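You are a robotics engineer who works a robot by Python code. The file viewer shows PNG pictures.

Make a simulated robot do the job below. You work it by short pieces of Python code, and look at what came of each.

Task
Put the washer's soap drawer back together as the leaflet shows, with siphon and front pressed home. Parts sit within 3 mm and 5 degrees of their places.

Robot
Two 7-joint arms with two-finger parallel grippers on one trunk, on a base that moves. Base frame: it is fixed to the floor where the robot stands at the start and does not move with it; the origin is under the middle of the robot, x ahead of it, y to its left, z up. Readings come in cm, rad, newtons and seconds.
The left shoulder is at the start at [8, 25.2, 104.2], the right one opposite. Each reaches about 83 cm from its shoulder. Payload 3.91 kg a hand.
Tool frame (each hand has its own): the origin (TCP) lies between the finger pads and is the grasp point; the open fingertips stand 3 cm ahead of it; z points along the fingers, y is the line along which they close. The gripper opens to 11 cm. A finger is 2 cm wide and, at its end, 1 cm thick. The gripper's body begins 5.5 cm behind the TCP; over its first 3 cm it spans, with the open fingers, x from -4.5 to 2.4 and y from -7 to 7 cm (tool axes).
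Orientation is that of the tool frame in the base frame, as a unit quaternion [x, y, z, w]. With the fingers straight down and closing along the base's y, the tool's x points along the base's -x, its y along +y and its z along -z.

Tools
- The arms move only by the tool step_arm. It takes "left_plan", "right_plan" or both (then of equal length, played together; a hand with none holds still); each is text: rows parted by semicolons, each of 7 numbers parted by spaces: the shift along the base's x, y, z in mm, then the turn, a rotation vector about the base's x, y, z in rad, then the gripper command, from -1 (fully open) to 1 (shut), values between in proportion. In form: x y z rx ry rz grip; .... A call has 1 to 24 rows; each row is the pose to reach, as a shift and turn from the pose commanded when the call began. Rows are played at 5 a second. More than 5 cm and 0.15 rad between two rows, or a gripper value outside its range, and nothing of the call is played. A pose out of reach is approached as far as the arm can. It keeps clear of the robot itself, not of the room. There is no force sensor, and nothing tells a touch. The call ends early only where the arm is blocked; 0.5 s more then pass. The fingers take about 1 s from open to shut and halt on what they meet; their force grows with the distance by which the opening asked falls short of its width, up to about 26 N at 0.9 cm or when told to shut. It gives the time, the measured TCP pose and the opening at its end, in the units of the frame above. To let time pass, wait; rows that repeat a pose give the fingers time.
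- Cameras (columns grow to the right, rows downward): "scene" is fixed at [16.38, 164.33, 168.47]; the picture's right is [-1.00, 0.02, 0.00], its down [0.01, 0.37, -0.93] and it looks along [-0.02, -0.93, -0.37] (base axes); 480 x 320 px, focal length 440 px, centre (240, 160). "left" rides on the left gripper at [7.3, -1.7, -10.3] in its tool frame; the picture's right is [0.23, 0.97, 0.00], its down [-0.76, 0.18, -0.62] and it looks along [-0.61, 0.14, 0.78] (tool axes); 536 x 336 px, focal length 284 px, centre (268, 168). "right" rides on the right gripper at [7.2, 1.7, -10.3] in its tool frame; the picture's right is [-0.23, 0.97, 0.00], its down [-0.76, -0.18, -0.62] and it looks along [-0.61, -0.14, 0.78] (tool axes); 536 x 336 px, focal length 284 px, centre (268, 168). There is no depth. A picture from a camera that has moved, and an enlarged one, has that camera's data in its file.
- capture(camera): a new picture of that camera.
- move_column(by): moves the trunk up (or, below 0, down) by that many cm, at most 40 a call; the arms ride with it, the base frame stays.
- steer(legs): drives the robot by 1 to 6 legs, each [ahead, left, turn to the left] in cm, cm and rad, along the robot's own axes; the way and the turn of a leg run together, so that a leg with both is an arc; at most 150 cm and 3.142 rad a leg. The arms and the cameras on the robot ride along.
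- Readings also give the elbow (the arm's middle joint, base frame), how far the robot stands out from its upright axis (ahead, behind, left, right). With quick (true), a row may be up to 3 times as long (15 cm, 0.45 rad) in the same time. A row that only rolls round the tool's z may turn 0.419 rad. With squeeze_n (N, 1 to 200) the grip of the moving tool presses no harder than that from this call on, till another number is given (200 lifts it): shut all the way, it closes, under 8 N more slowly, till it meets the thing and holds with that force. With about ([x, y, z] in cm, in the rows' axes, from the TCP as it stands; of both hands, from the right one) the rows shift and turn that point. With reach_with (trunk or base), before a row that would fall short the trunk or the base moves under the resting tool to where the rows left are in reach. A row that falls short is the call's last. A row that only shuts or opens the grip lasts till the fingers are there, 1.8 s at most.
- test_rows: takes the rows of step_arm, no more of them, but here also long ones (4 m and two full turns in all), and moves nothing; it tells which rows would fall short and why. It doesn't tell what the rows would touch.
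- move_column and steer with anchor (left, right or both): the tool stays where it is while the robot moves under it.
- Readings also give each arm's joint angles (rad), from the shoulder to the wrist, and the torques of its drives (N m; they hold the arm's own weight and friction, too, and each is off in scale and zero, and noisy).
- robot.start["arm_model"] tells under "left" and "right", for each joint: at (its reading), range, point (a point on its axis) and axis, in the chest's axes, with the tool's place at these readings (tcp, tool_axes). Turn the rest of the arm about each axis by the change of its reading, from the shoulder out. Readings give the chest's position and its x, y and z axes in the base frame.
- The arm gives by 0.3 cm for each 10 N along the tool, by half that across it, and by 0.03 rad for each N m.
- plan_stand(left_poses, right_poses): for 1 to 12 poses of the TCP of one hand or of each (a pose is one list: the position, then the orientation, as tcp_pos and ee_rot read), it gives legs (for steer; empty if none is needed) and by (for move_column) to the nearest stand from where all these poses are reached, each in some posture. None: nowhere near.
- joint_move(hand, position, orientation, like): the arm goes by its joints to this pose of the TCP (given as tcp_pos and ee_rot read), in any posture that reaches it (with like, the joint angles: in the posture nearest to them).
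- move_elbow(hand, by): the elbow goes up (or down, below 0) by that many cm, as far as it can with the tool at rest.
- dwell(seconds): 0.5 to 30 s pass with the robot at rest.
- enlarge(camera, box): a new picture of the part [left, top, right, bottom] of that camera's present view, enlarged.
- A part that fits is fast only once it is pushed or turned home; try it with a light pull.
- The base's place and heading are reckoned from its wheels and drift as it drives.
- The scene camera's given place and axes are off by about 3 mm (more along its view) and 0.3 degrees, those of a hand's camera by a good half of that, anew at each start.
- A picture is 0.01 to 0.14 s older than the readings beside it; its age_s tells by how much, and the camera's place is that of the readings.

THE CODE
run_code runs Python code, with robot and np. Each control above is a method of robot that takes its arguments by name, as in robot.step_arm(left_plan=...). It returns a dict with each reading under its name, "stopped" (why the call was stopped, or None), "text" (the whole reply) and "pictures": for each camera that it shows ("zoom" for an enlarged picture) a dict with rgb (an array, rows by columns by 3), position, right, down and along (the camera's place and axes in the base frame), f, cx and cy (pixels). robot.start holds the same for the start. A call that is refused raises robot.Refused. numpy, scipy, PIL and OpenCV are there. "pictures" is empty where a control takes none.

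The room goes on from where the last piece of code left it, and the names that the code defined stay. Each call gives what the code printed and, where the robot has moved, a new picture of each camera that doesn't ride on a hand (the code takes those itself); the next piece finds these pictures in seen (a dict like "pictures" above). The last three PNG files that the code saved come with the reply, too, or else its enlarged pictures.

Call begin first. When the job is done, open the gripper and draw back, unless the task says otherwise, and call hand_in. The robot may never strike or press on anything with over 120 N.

Request:
begin()

```text
The code runs in /workdir/runs/start0.
time_s: 0.0
left_tcp_pos: [34.39, 12.63, 113.52]
left_ee_rot: [0.0, 1.0, 0.0, -0.001]
left_grip_width: 10.99
left_joint angles: [2.578, 0.529, -1.091, 1.96, 2.234, -2.011, 1.677]
left_joint torques: [15.48, 0.22, 6.83, -3.29, 0.28, -0.04, 0.26]
left_elbow: [34.94, 39.77, 117.85]
right_tcp_pos: [36.38, -23.23, 111.06]
right_ee_rot: [0.0, 1.0, 0.001, 0.0]
right_grip_width: 10.98
right_joint angles: [2.613, 0.887, -1.229, 2.047, -0.937, 2.011, -1.782]
right_joint torques: [10.78, -1.7, 5.71, -2.8, 0.08, -0.01, 0.0]
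right_elbow: [28.57, -49.13, 115.3]
trunk travel left (down, up): [-30.4, 21.0]
robot x, y, heading: [0.01, -0.16, 0.0]
stands out: [42.4, 31.5, 47.0, 56.4]
chest position: [6.29, 0.01, 105.45]
chest axes: [[0.8348, 0.0, -0.5506], [0.0, 1.0, 0.0], [0.5506, 0.0, 0.8348]]
at 0 s; pictures: scene
```

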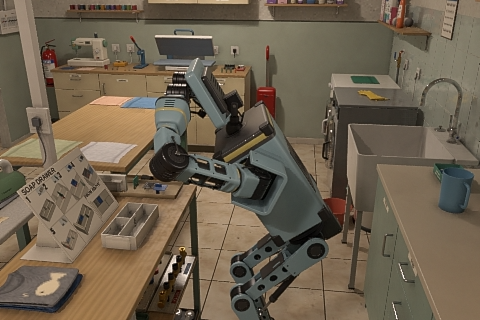

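```python
from PIL import Image
def save(p, name, s=1):
    im = Image.fromarray(p['rgb'])
    if s!=1: im = im.resize((int(im.width*s), int(im.height*s)), Image.LANCZOS)
    im.save(name)
r = robot.enlarge(camera='scene', box=[0,130,210,270])
print(r['text'])
save(r['pictures']['zoom'],'a.png')
L = robot.capture(camera='left'); R = robot.capture(camera='right')
print(L['text']); print(R['text'])
save(L['pictures']['left'],'l.png',2); save(R['pictures']['right'],'r.png',2)
print({k:v for k,v in L['pictures']['left'].items() if k!='rgb'})
print(robot.start['arm_model'])
```

```text
2.29 times; it has an f, cx and cy of its own
taken
taken
{'position': array([ 27.17,  10.9 , 124.06]), 'right': array([-2.266e-01,  9.741e-01, -7.000e-04]), 'down': array([0.7608, 0.1774, 0.6243]), 'along': array([ 0.6082,  0.1409, -0.7811]), 'f': 283.5, 'cx': 268.0, 'cy': 168.0, 'age_s': 0.094}
{'left': {'at': [2.57733, 0.52866, -1.09066, 1.96018, 2.2342, -2.0101, 1.67761], 'range': [[-1.15192, 2.96706], [-0.40143, 2.56563], [-2.56563, 2.56563], [0.03491, 2.51327], [-2.86234, 2.86234], [-2.00713, 2.00713], [-3.00197, 3.00197]], 'point': [[2.0, 18.2, 0.0], [2.0, 25.2, 0.0], [6.61, 30.24, 7.28], [16.92, 39.69, 26.16], [14.93, 31.37, 31.85], [8.35, 12.57, 38.15], [11.38, 12.57, 33.56]], 'axis': [[0.0, -1.0, 0.0], [-0.845, 0.0, 0.5348], [-0.4618, -0.5044, -0.7296], [0.874, -0.3989, -0.2774], [0.3151, 0.9, -0.3013], [-0.8297, 0.107, -0.5479], [-0.5511, -0.0003, 0.8345]], 'slides': [False, False, False, False, False, False, False], 'tcp': [18.82, 12.58, 22.29], 'tool_axes': [[-0.8345, 0.0005, -0.5511], [0.0002, 1.0, 0.0005], [0.5511, 0.0003, -0.8345]]}, 'right': {'at': [2.61311, 0.8861, -1.22924, 2.04779, -0.93811, 2.00992, -1.78128], 'range': [[-1.15192, 2.96706], [-0.40143, 2.56563], [-2.56563,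 2.56563], [0.03491, 2.51327], [-2.86234, 2.86234], [-2.00713, 2.00713], [-3.00197, 3.00197]], 'point': [[2.0, -18.2, 0.0], [2.0, -25.2, 0.0], [5.18, -32.93, 5.45], [12.85, -49.19, 20.57], [13.06, -41.74, 27.64], [11.46, -23.25, 37.24], [14.49, -23.25, 32.65]], 'axis': [[0.0, -1.0, 0.0], [0.8636, 0.0, -0.5042], [0.3189, -0.7746, 0.5461], [-0.9445, -0.2118, 0.2511], [-0.0764, 0.885, 0.4592], [-0.8162, 0.209, -0.5387], [0.5509, 0.0002, -0.8346]], 'slides': [False, False, False, False, False, False, False], 'tcp': [21.93, -23.24, 21.38], 'tool_axes': [[-0.8346, 0.0001, -0.5509], [0.0, 1.0, 0.0002], [0.5509, 0.0002, -0.8346]]}}
at 0 s; pictures: a.png, l.png, r.png
```

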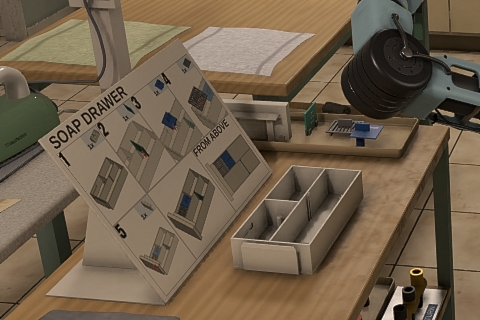

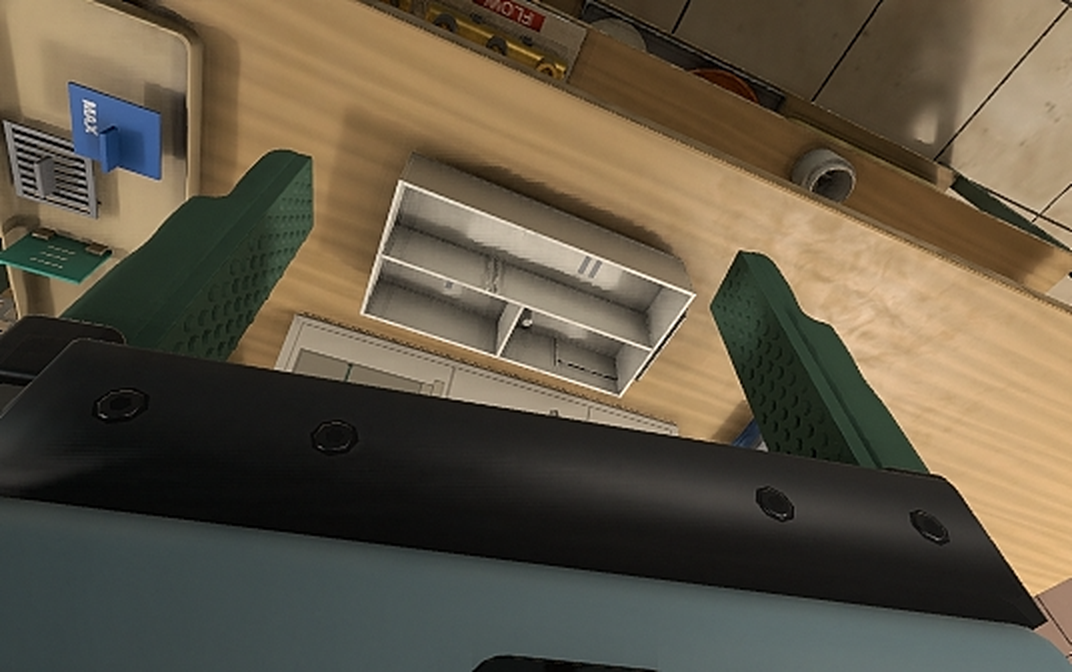

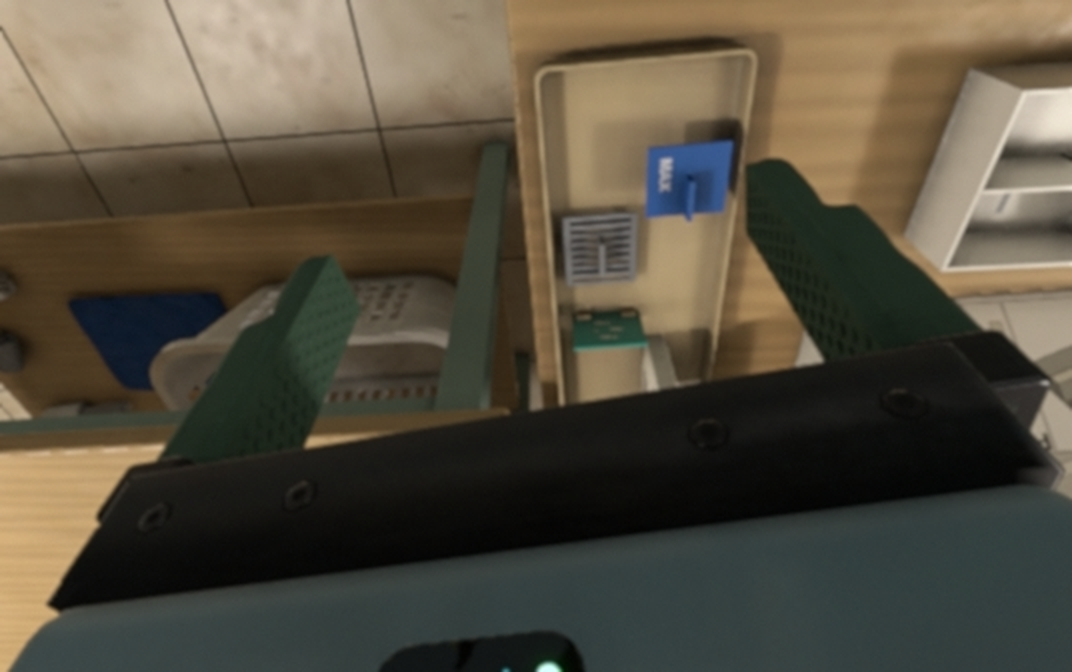

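```python
def z(cam, box, name, s=2):
    r = robot.enlarge(camera=cam, box=box)
    p = r['pictures']['zoom']; save(p,name,s); return p
z('scene',[15,140,120,210],'a.png')
z('scene',[15,195,120,265],'b.png')
z('scene',[90,160,195,230],'c.png')
```

```text
at 0 s; pictures: a.png, b.png, c.png
```

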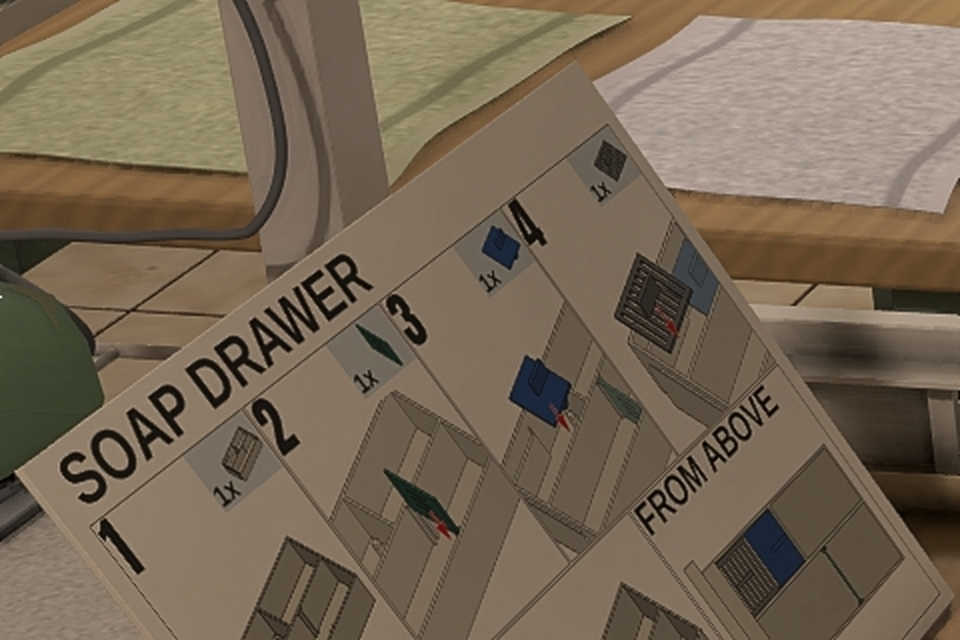

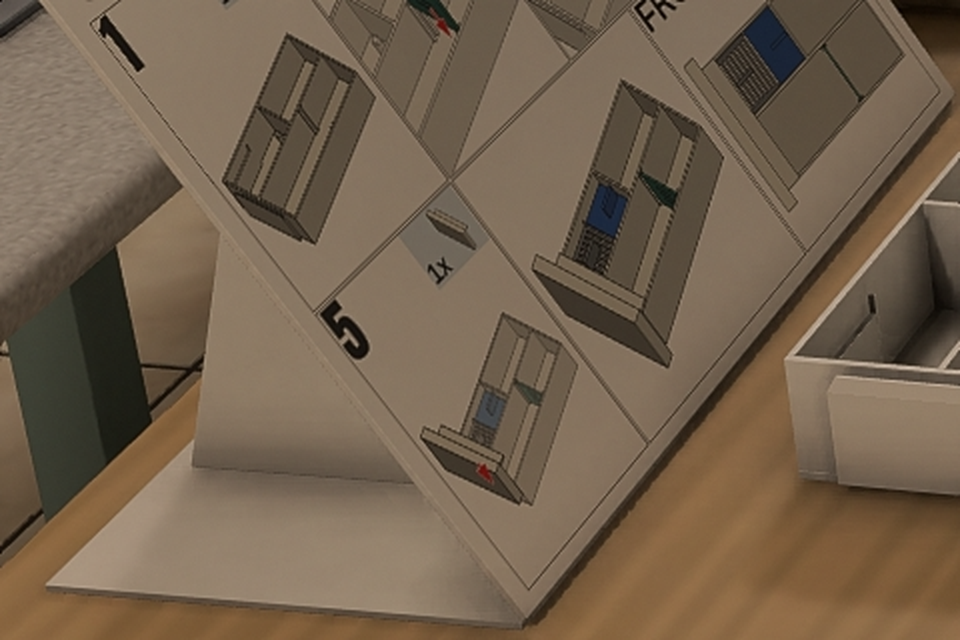

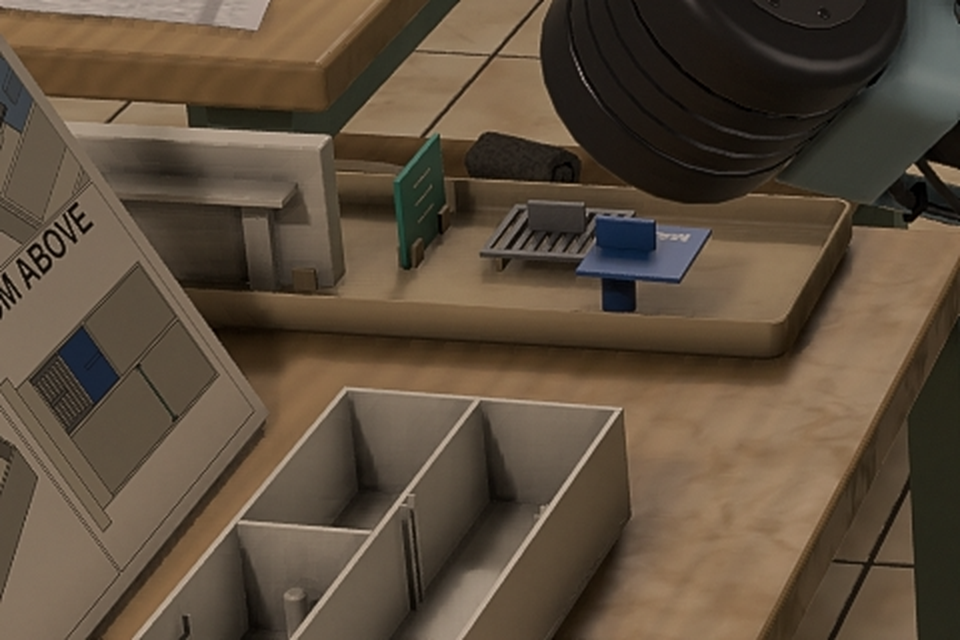

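```python
from scipy.spatial.transform import Rotation as Rot
np.set_printoptions(precision=3, suppress=True, linewidth=150)
def ray(p,u,v):
    d = np.array(p['along']) + (u-p['cx'])/p['f']*np.array(p['right']) + (v-p['cy'])/p['f']*np.array(p['down'])
    return np.array(p['position'],float), d/np.linalg.norm(d)
def tri(*obs):
    A=np.zeros((3,3)); b=np.zeros(3); rs=[]
    for p,u,v in obs:
        o,d=ray(p,u,v); M=np.eye(3)-np.outer(d,d); A+=M; b+=M@o; rs.append((o,d,M))
    X=np.linalg.solve(A,b)
    return X, [round(float(np.linalg.norm(M@(X-o))),2) for o,d,M in rs]
def onz(p,u,v,zz):
    o,d=ray(p,u,v); return o+d*(zz-o[2])/d[2]
def proj(p,X):
    X=np.array(X,float)-np.array(p['position'])
    Bm=np.array([p['right'],p['down'],p['along']]).T
    c=np.linalg.solve(Bm,X.T).T
    return np.stack([p['cx']+p['f']*c[...,0]/c[...,2], p['cy']+p['f']*c[...,1]/c[...,2]],-1)
S0=r['pictures']['zoom']; L0=L['pictures']['left']; R0=R['pictures']['right']
print({k:v for k,v in S0.items() if k!='rgb'})
for a,b in [((401,180),(362,171)),((695,294),(311,245)),((620,396),(231,238)),((361,314),(292,166))]:
    print(tri((L0,a[0]/2,a[1]/2),(S0,*b)))
print('siphon',tri((L0,69/2,82/2),(R0,648/2,147/2)), tri((L0,160/2,113/2),(R0,732/2,141/2)), tri((L0,161/2,180/2),(R0,724/2,211/2)))
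print('leaf', )
```

```text
{'position': array([ 16.38, 164.33, 168.47]), 'right': array([-1.   ,  0.019,  0.   ]), 'down': array([ 0.007,  0.37 , -0.929]), 'along': array([-0.018, -0.929, -0.37 ]), 'f': 1004.8, 'cx': 548.6, 'cy': 68.6, 'age_s': 0.099}
(array([46.001,  5.19 , 85.55 ]), [0.48, 0.48])
(array([50.263, 29.606, 85.554]), [0.32, 0.32])
(array([63.122, 27.375, 85.451]), [0.43, 0.43])
(array([58.97 ,  2.763, 85.314]), [0.46, 0.46])
siphon (array([ 44.341, -17.133,  83.942]), [0.01, 0.01]) (array([ 45.189, -11.614,  83.881]), [0.03, 0.03]) (array([ 50.222, -12.3  ,  84.041]), [0.01, 0.01])
leaf
at 0 s; pictures: none, as the robot has not moved
```

```python
st = dict(robot.start)
grip = {'left':-1.0,'right':-1.0}
def upd(res):
    global st
    for k,v in res.items():
        if k not in ('pictures','text'): st[k]=v
    return res
def pose(h): return np.array(st[h+'_tcp_pos'],float), Rot.from_quat(st[h+'_ee_rot'])
RD = Rot.from_quat([0,1,0,0])
def ori(yaw=0,pitch=0,roll=0):
    # yaw about z (deg); pitch>0: fingers tilt to hand-forward (+x at yaw 0); roll>0: fingers tilt to +y
    return Rot.from_euler('z',yaw,degrees=True)*Rot.from_euler('y',-pitch,degrees=True)*Rot.from_euler('x',roll,degrees=True)*RD
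def g_of(w): return float(np.clip(1-2*w/11.0,-1,1))
def rows_to(h,P,Rr=None,g=None,step=3.0,rstep=0.12,nmin=1,hold=0):
    p0,r0=pose(h)
    if P is None: P=p0
    d=np.array(P,float)-p0
    rv=np.zeros(3) if Rr is None else (Rr*r0.inv()).as_rotvec()
    n=max(nmin,int(np.ceil(np.linalg.norm(d)/step)),int(np.ceil(np.linalg.norm(rv)/rstep)))
    if g is None: g=grip[h]
    rows=[list(d*10*(i/n))+list(rv*i/n)+[g] for i in range(1,n+1)]
    rows+= [rows[-1]]*hold
    return rows
def fmt(rows): return '; '.join(' '.join('%.4f'%x for x in r) for r in rows)
def show(h):
    p,r=pose(h); m=r.as_matrix()
    print(h,'pos',p,'z',m[:,2],'y',m[:,1],'w',st[h+'_grip_width'],'t',st['time_s'])
def go(h,P=None,Rr=None,g=None,step=3.0,rstep=0.12,nmin=1,hold=0,quiet=False,**kw):
    while True:
        rows=rows_to(h,P,Rr,g,step,rstep,nmin,hold)
        last=len(rows)<=24
        res=upd(robot.step_arm(**{h+'_plan':fmt(rows[:24])},**kw))
        if g is not None: grip[h]=g
        if res['stopped']: print('STOPPED',res['stopped']); break
        if last: break
        nmin=1
    if not quiet: show(h)
    return res
def test(h,P,Rr):
    res=robot.test_rows(**{h+'_plan':fmt(rows_to(h,P,Rr,step=5,rstep=0.2)[:24])}); print(res['text'])
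def cap(h,name=None,s=2):
    res=robot.capture(camera=h); p=res['pictures'][h]
    if name: save(p,name,s)
    return p
test('left',[46,18,110],ori(-10,30))
```

```text
every row is in reach
at 0 s; pictures: scene
```

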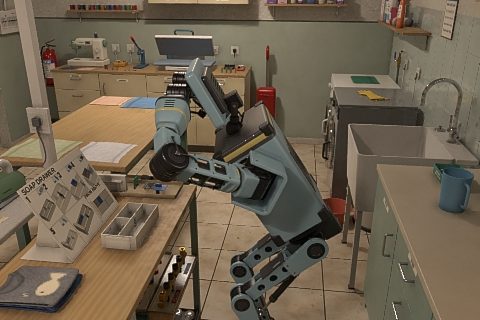

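```python
res=go('left',[46,18,110],ori(-10,30))
print(res['text'])
L1=cap('left','l.png')
```

```text
left pos [ 45.97  18.2  110.03] z [ 0.496 -0.084 -0.864] y [0.172 0.985 0.003] w 10.99 t 1.5
time_s: 1.5
left_tcp_pos: [45.97, 18.2, 110.03]
left_ee_rot: [0.084, 0.962, -0.021, 0.26]
left_grip_width: 10.99
left_joint angles: [2.505, 0.813, -1.203, 2.126, 1.623, -1.758, 1.147]
left_joint torques: [15.78, -0.68, 7.42, -2.45, -0.24, 0.08, 0.29]
left_elbow: [31.15, 47.54, 114.06]
right_tcp_pos: [36.37, -23.24, 111.06]
right_ee_rot: [0.0, 1.0, 0.001, 0.0]
right_grip_width: 10.98
right_joint angles: [2.613, 0.887, -1.229, 2.049, -0.939, 2.009, -1.782]
right_joint torques: [11.2, -1.99, 5.57, -2.8, 0.1, 0.01, 0.0]
right_elbow: [28.57, -49.13, 115.3]
left joints allow a turn about the tool's z of: [4.014, -1.745]
trunk travel left (down, up): [-30.4, 21.0]
robot x, y, heading: [0.01, -0.16, 0.0]
stands out: [49.2, 31.5, 54.7, 56.4]
chest position: [6.28, 0.01, 105.47]
chest axes: [[0.835, 0.0, -0.5503], [0.0, 1.0, 0.0], [0.5503, 0.0, 0.835]]
at 2 s; pictures: scene, l.png
```

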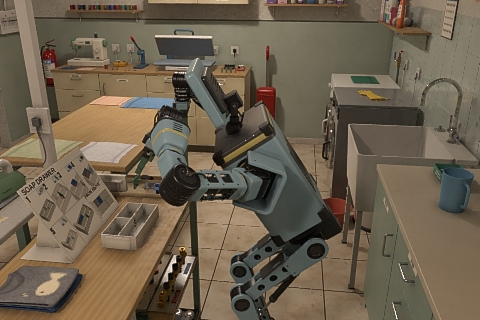

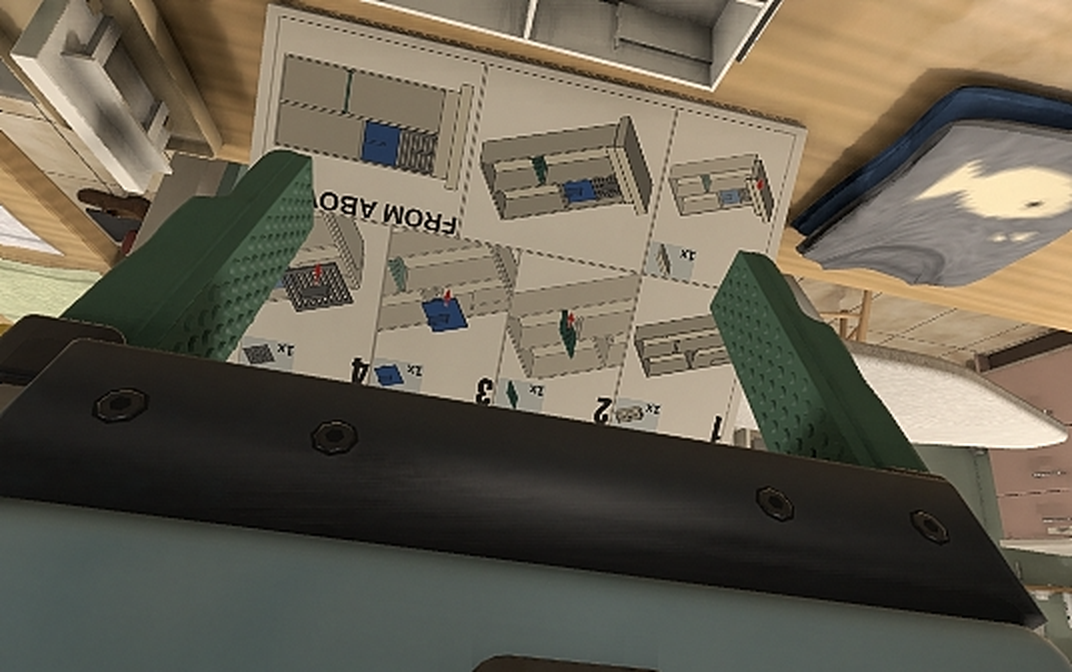

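```python
def zr(cam, box, name, s=2, rot=True):
    r = robot.enlarge(camera=cam, box=box)
    p = r['pictures']['zoom']
    im=Image.fromarray(p['rgb']); im=im.resize((int(im.width*s),int(im.height*s)),Image.LANCZOS)
    if rot: im=im.rotate(180)
    im.save(name); return p
zr('left',[128,20,248,105],'a.png')
zr('left',[130,105,270,200],'b.png')
zr('left',[235,50,395,150],'c.png')
```

```text
at 2 s; pictures: a.png, b.png, c.png
```

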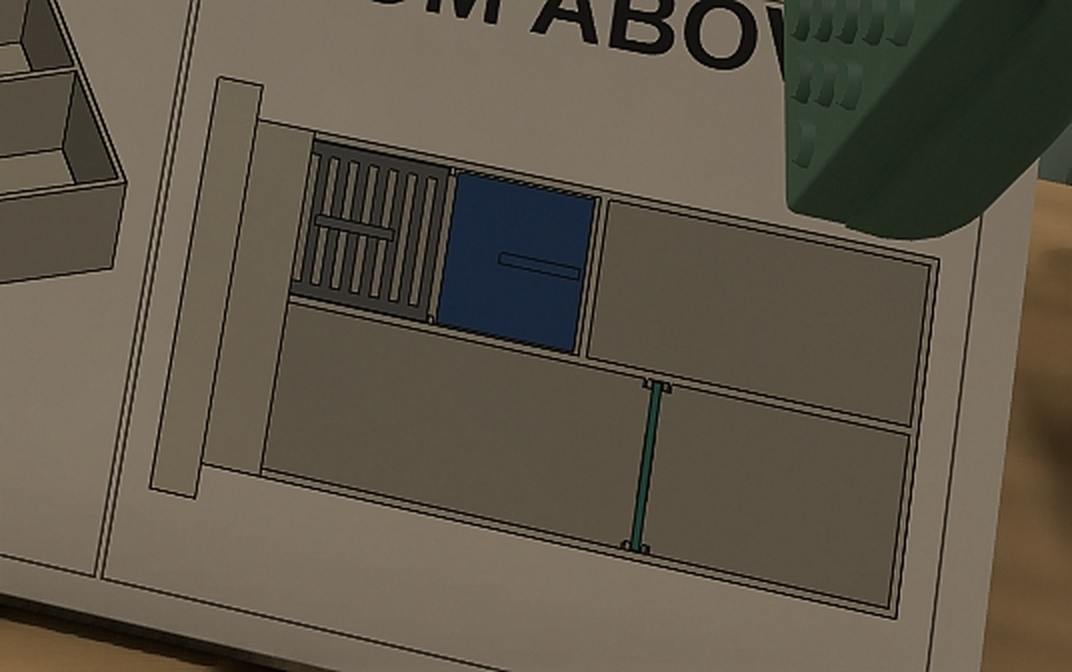

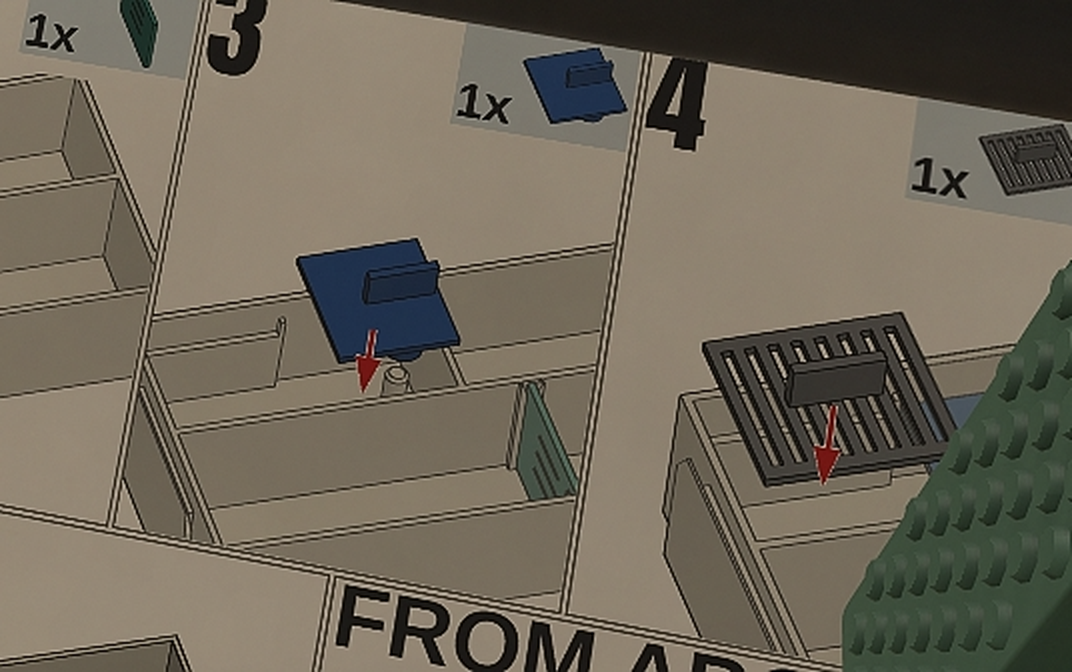

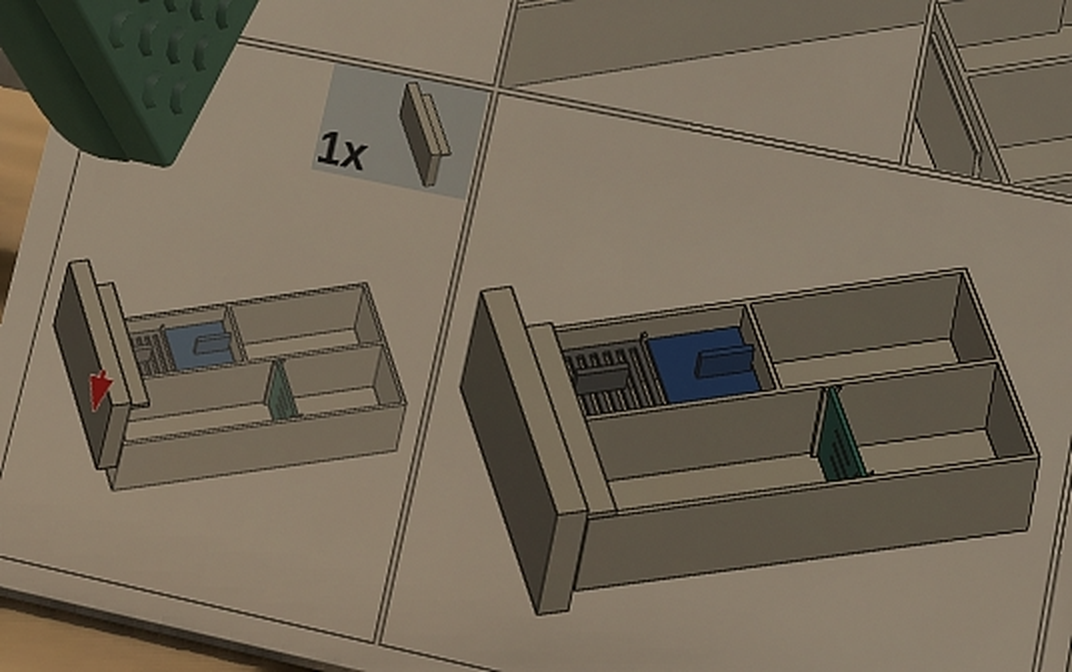

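```python
zr('left',[245,130,375,215],'a.png')
zr('left',[0,0,140,100],'b.png')
zr('left',[250,0,400,60],'c.png')
```

```text
at 2 s; pictures: a.png, b.png, c.png
```

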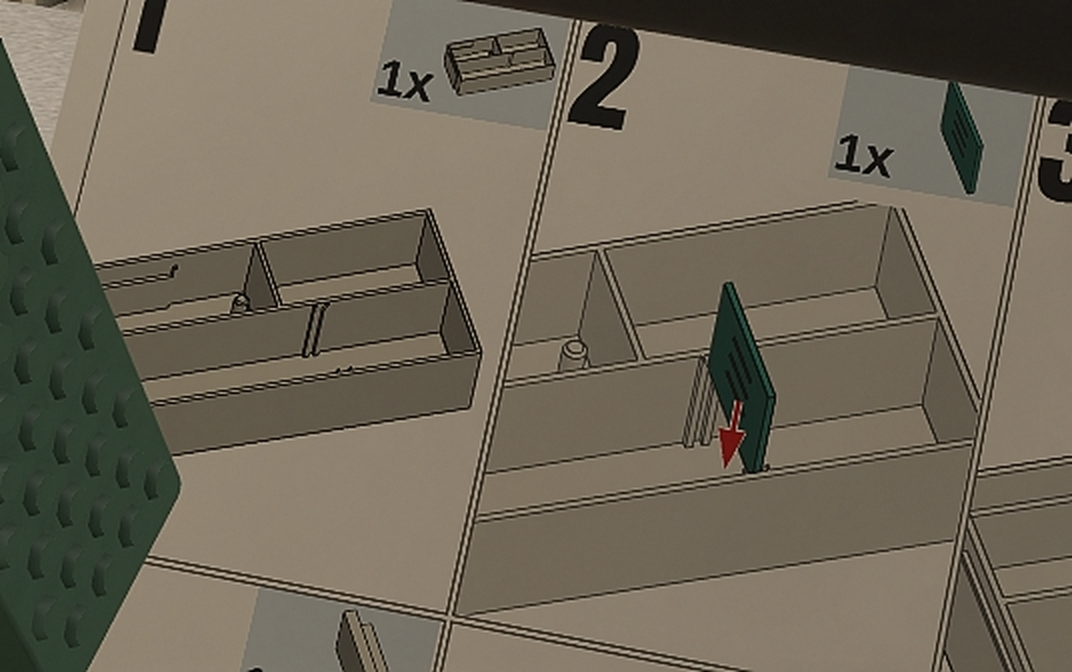

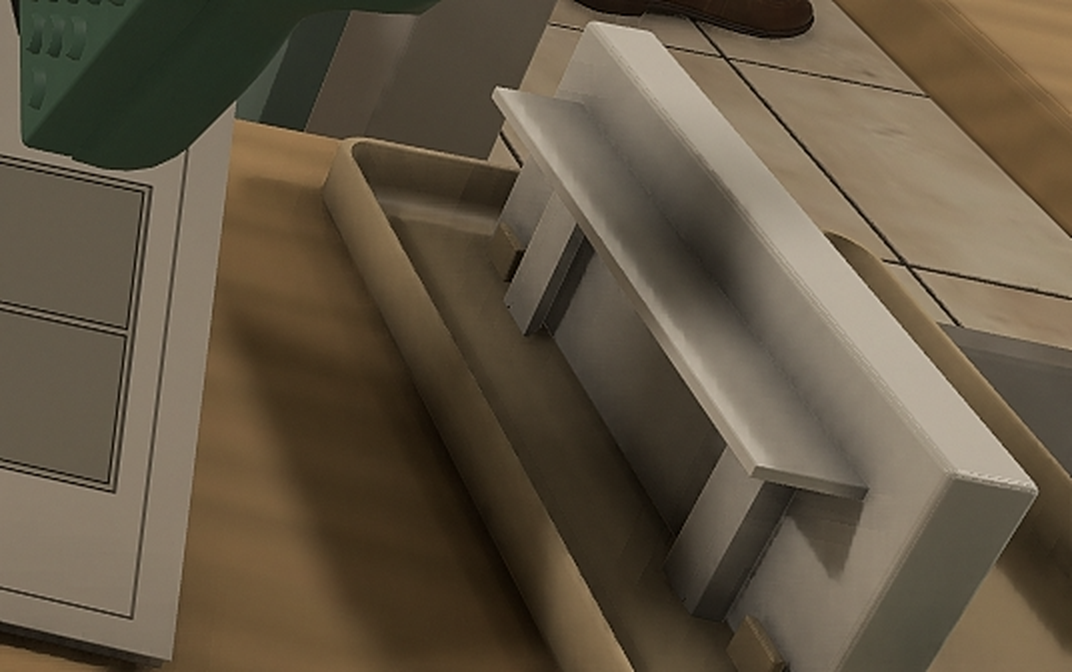

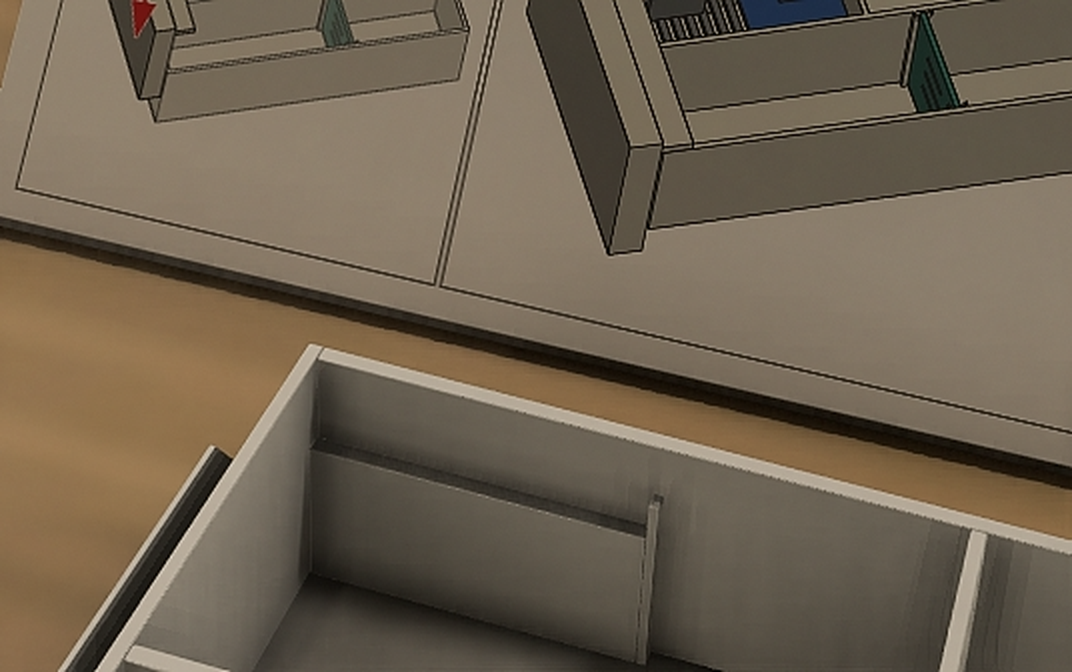

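```python
SC=robot.capture(camera='scene')['pictures']['scene']
def sz(box,u,v): return box[0]+u/960*(box[2]-box[0]), box[1]+v/640*(box[3]-box[1])
A=[15,140,120,210];B=[15,195,120,265]
b1=tri((SC,*sz(B,524,626)),(L1,809/2,127/2)); b2=tri((SC,*sz(B,952,95)),(L1,270/2,5/2))
print(b1,b2)
# top corners: on planes perpendicular to the bottom edge
e=(b1[0]-b2[0]); e/=np.linalg.norm(e)
for b,uv in ((b1[0],(15,470)),(b2[0],(577,62))):
    o,d=ray(SC,*sz(A,*uv)); print(o+d*((b-o)@e)/(d@e))
go('left',[50,17,101],ori(-10,0))
L2=cap('left','l.png')
```

```text
(array([70.696, 37.653, 80.325]), [0.35, 0.35]) (array([64.689, -4.417, 80.277]), [0.49, 0.49])
[ 85.76   35.472 106.78 ]
[ 79.645  -6.583 106.689]
left pos [ 50.02  16.9  101.03] z [-0.007 -0.005 -1.   ] y [ 0.173  0.985 -0.007] w 10.99 t 3.0
at 3 s; pictures: scene, l.png
```

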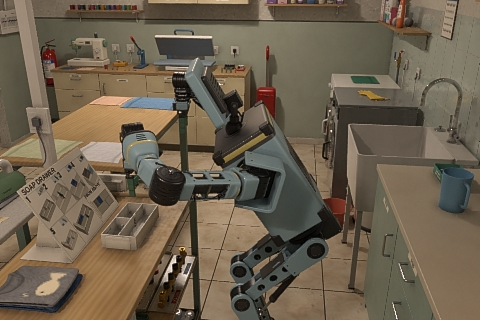

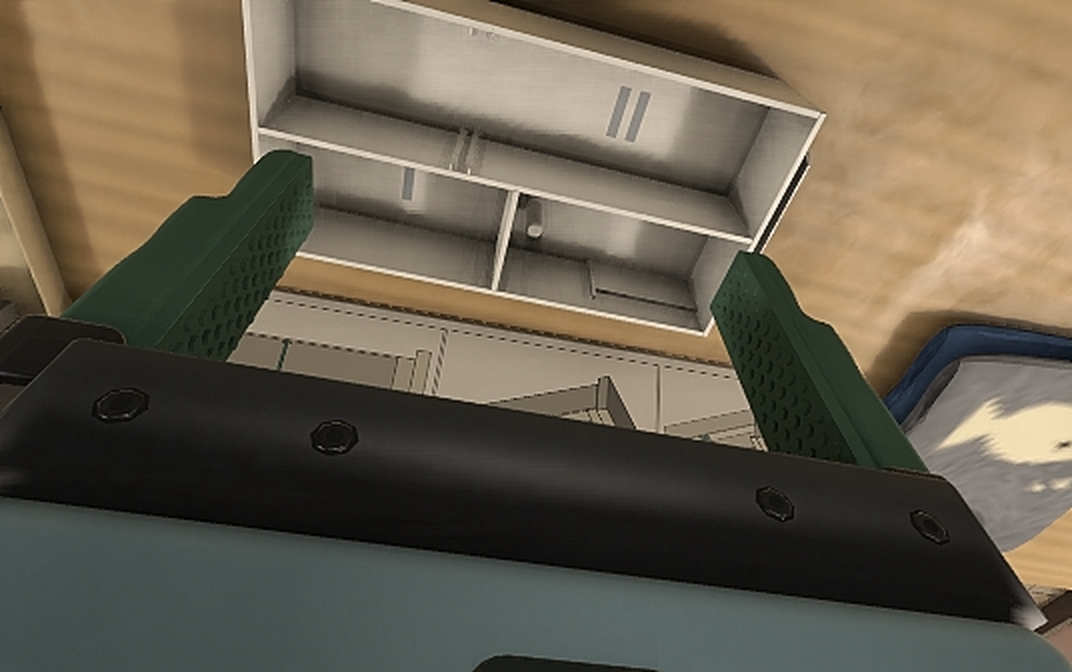

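```python
import time, cv2, pickle
V={}
def hi(cam,name,k=4,x0=0,x1=536,y0=0,y1=252):
    W,H=(480,320) if cam=='scene' else (536,336)
    tw,th=W/k,H/k
    nx=int(np.ceil((x1-x0)/tw-1e-6)); ny=int(np.ceil((y1-y0)/th-1e-6))
    im=np.zeros((ny*H,nx*W,3),np.uint8); first=None
    for j in range(ny):
        for i in range(nx):
            box=[x0+i*tw,y0+j*th,x0+(i+1)*tw,y0+(j+1)*th]
            p=robot.enlarge(camera=cam,box=box)['pictures']['zoom']
            if first is None: first=dict(p)
            assert p['rgb'].shape[:2]==(H,W),p['rgb'].shape
            if abs(p['cx']+i*W-first['cx'])>0.3 or abs(p['cy']+j*H-first['cy'])>0.3: print('tile off',p['cx'],p['cy'],first['cx'],first['cy'])
            im[j*H:(j+1)*H,i*W:(i+1)*W]=p['rgb']
    first['rgb']=im; first['cam']=cam
    if cam!='scene': first['tcp']=pose(cam)
    V[name]=first
    return first
t0=time.time()
p=hi('left','d1')
print(time.time()-t0, {k:v for k,v in p.items() if k!='rgb'})
Image.fromarray(p['rgb'][:700,400:1750]).save('a.png')
```

```text
9.025125741958618 {'position': array([ 42.62,  16.55, 111.55]), 'right': array([-0.055,  0.999, -0.005]), 'down': array([0.786, 0.046, 0.617]), 'along': array([ 0.616,  0.03 , -0.787]), 'f': 1133.9, 'cx': 1072.0, 'cy': 672.0, 'age_s': 0.087, 'cam': 'left', 'tcp': (array([ 50.02,  16.9 , 101.03]), Rotation.from_matrix(array([[-0.985,  0.173, -0.007],
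                            [ 0.173,  0.985, -0.005],
                            [ 0.005, -0.007, -1.   ]])))}
at 3 s; pictures: a.png
```

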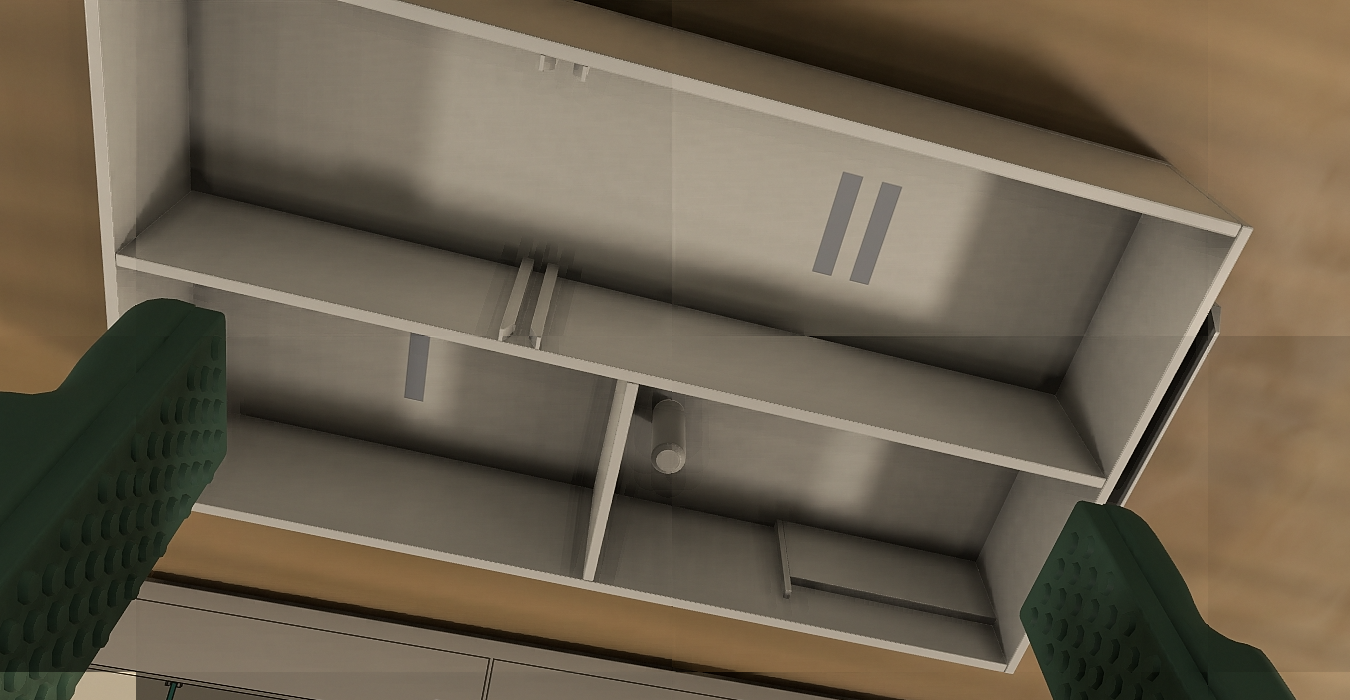

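```python
CAMT={'left':(np.array([7.3,-1.7,-10.3]),np.array([[0.23,0.97,0],[-0.76,0.18,-0.62],[-0.61,0.14,0.78]])),
      'right':(np.array([7.2,1.7,-10.3]),np.array([[-0.23,0.97,0],[-0.76,-0.18,-0.62],[-0.61,-0.14,0.78]]))}
def lookpos(h,T,Rr,dist,uv=None):
    if uv is None: uv=(262,85) if h=='left' else (274,85)
    c,ax=CAMT[h]
    d=ax[2]+(uv[0]-268)/284*ax[0]+(uv[1]-168)/284*ax[1]; d/=np.linalg.norm(d)
    return np.array(T,float)-Rr.apply(c+d*dist)
DC=[54.5,16,84]
for yaw,pit in [(-10,-15),(-55,0),(-100,0),(-100,-20),(-145,0),(40,0),(75,0)]:
    Rr=ori(yaw,pit); P=lookpos('left',DC,Rr,30); print(yaw,pit,P); test('left',P,Rr)
```

```text
-10 -15 [ 55.071  15.667 101.862]
every row is in reach
-55 0 [ 52.004  19.165 101.414]
every row is in reach
-100 0 [ 54.973  20.002 101.414]
every row is in reach
-100 -20 [ 53.897  13.898 101.74 ]
every row is in reach
-145 0 [ 57.665  18.496 101.414]
every row is in reach
40 0 [ 51.565  13.238 101.414]
every row is in reach
75 0 [ 53.68   12.054 101.414]
every row is in reach
at 3 s; pictures: scene
```

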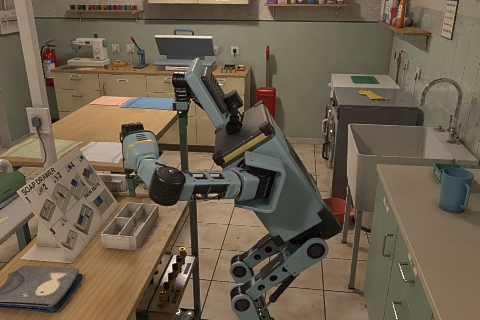

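```python
names=[]
for i,(yaw,pit) in enumerate([(-10,-15),(40,0),(-55,0),(-100,0),(-145,0)]):
    Rr=ori(yaw,pit); P=lookpos('left',DC,Rr,30)
    res=go('left',P,Rr); print(st['left_joint angles'],st['left_elbow'])
    robot.dwell(seconds=0.5); upd(robot.dwell(seconds=0.5))
    hi('left','d%d'%(i+2)); names.append('d%d'%(i+2))
def sheet(names,fn,s=0.33,cols=2):
    ims=[cv2.resize(V[n]['rgb'],None,fx=s,fy=s,interpolation=cv2.INTER_AREA) for n in names]
    while len(ims)%cols: ims.append(np.zeros_like(ims[0]))
    Image.fromarray(np.vstack([np.hstack(ims[i:i+cols]) for i in range(0,len(ims),cols)])).save(fn)
sheet(['d1']+names,'a.png')
```

```text
left pos [ 55.04  15.61 101.81] z [-0.255  0.042 -0.966] y [ 0.17   0.985 -0.002] w 10.99 t 4.1
[2.498, 0.408, -1.662, 1.262, 2.033, -1.909, 0.726] [38.01, 35.58, 114.65]
left pos [ 51.45  13.17 101.52] z [-0.003  0.003 -1.   ] y [-0.641  0.767  0.004] w 10.99 t 7.1
[2.639, 0.518, -1.752, 1.644, 1.993, -1.613, 1.791] [35.07, 38.98, 118.07]
left pos [ 52.14  19.06 101.41] z [ 0.001 -0.007 -1.   ] y [ 0.818  0.575 -0.003] w 10.99 t 11.3
[2.51, 0.67, -1.58, 1.672, 1.876, -1.749, 0.07] [34.16, 43.68, 113.93]
left pos [ 54.94  20.3  101.17] z [ 0.003 -0.003 -1.   ] y [ 0.984 -0.176  0.003] w 10.99 t 14.0
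[2.44, 0.644, -1.529, 1.564, 1.806, -1.785, -0.799] [35.18, 42.72, 113.12]
left pos [ 57.69  18.53 101.29] z [-0.001  0.002 -1.   ] y [ 0.569 -0.823 -0.002] w 10.99 t 16.8
[2.388, 0.541, -1.475, 1.41, 1.744, -1.822, -1.637] [36.86, 39.66, 112.2]
at 18 s; pictures: scene, a.png
```

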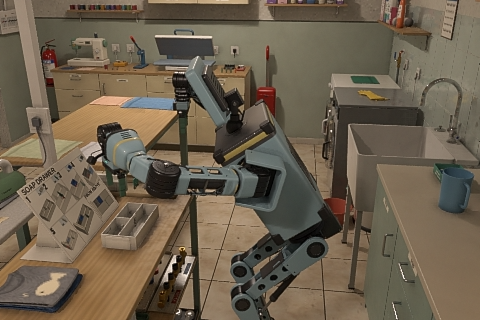

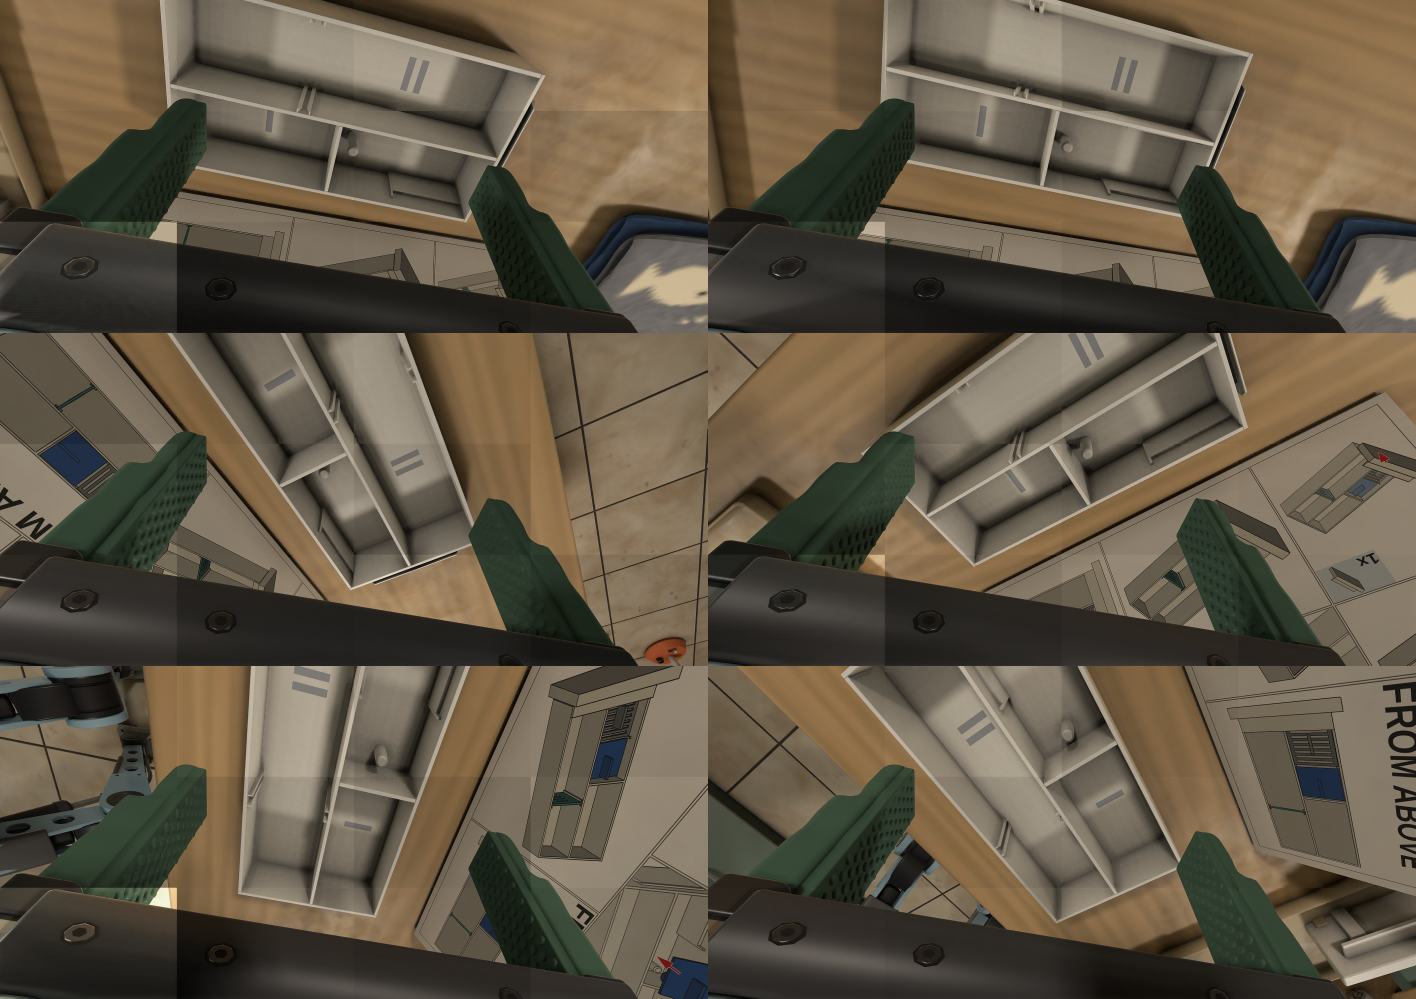

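```python
def sh(n,u,v):
    i=int(n[1:])-1; return (V[n],(u-707.5*(i%2))/0.33,(v-333*(i//2))/0.33)
FN=tri(sh('d1',544,76),sh('d2',1252,55),sh('d6',842,676))
FF=tri(sh('d1',465,221),sh('d3',351,589),sh('d4',1247,427))
BF=tri(sh('d4',975,565),sh('d5',376,916))
BN=tri(sh('d5',239,894),sh('d6',1057,922))
print(FN,FF,BF,BN)
print(np.linalg.norm(FN[0]-FF[0]),np.linalg.norm(BN[0]-BF[0]),np.linalg.norm(FN[0]-BN[0]),np.linalg.norm(FF[0]-BF[0]))
for n in ['d1','d2','d3','d4','d5','d6']:
    p=V[n]; P,Rr=p['tcp']; print(Rr.inv().apply(p['position']-P), Rr.inv().apply(np.array([p['right'],p['down'],p['along']])).ravel())
Image.fromarray(V['d5']['rgb'][:800,650:1550]).save('a.png')
Image.fromarray(V['d2']['rgb'][:700,450:1750]).save('b.png')
```

```text
(array([49.801, 29.868, 85.306]), [0.07, 0.13, 0.2]) (array([62.595, 27.484, 85.169]), [0.03, 0.07, 0.08]) (array([58.033,  2.879, 85.023]), [0.02, 0.02]) (array([45.133,  5.055, 84.937]), [0.1, 0.1])
13.014750557226265 13.082833785666226 25.250425798255016 25.025001878098976
[  7.285  -1.696 -10.47 ] [ 0.227  0.974 -0.    -0.762  0.177 -0.622 -0.606  0.141  0.783]
[  7.196  -1.834 -10.339] [ 0.225  0.974  0.    -0.76   0.176 -0.626 -0.61   0.141  0.78 ]
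[  7.189  -1.781 -10.376] [ 0.227  0.974 -0.001 -0.761  0.177 -0.624 -0.608  0.143  0.781]
[  7.237  -1.66  -10.372] [ 0.225  0.974  0.    -0.762  0.176 -0.623 -0.607  0.14   0.783]
[  7.246  -1.587 -10.335] [ 0.227  0.974  0.002 -0.761  0.178 -0.624 -0.608  0.139  0.782]
[  7.278  -1.591 -10.525] [ 0.228  0.974  0.    -0.761  0.178 -0.623 -0.607  0.142  0.782]
at 18 s; pictures: a.png, b.png
```

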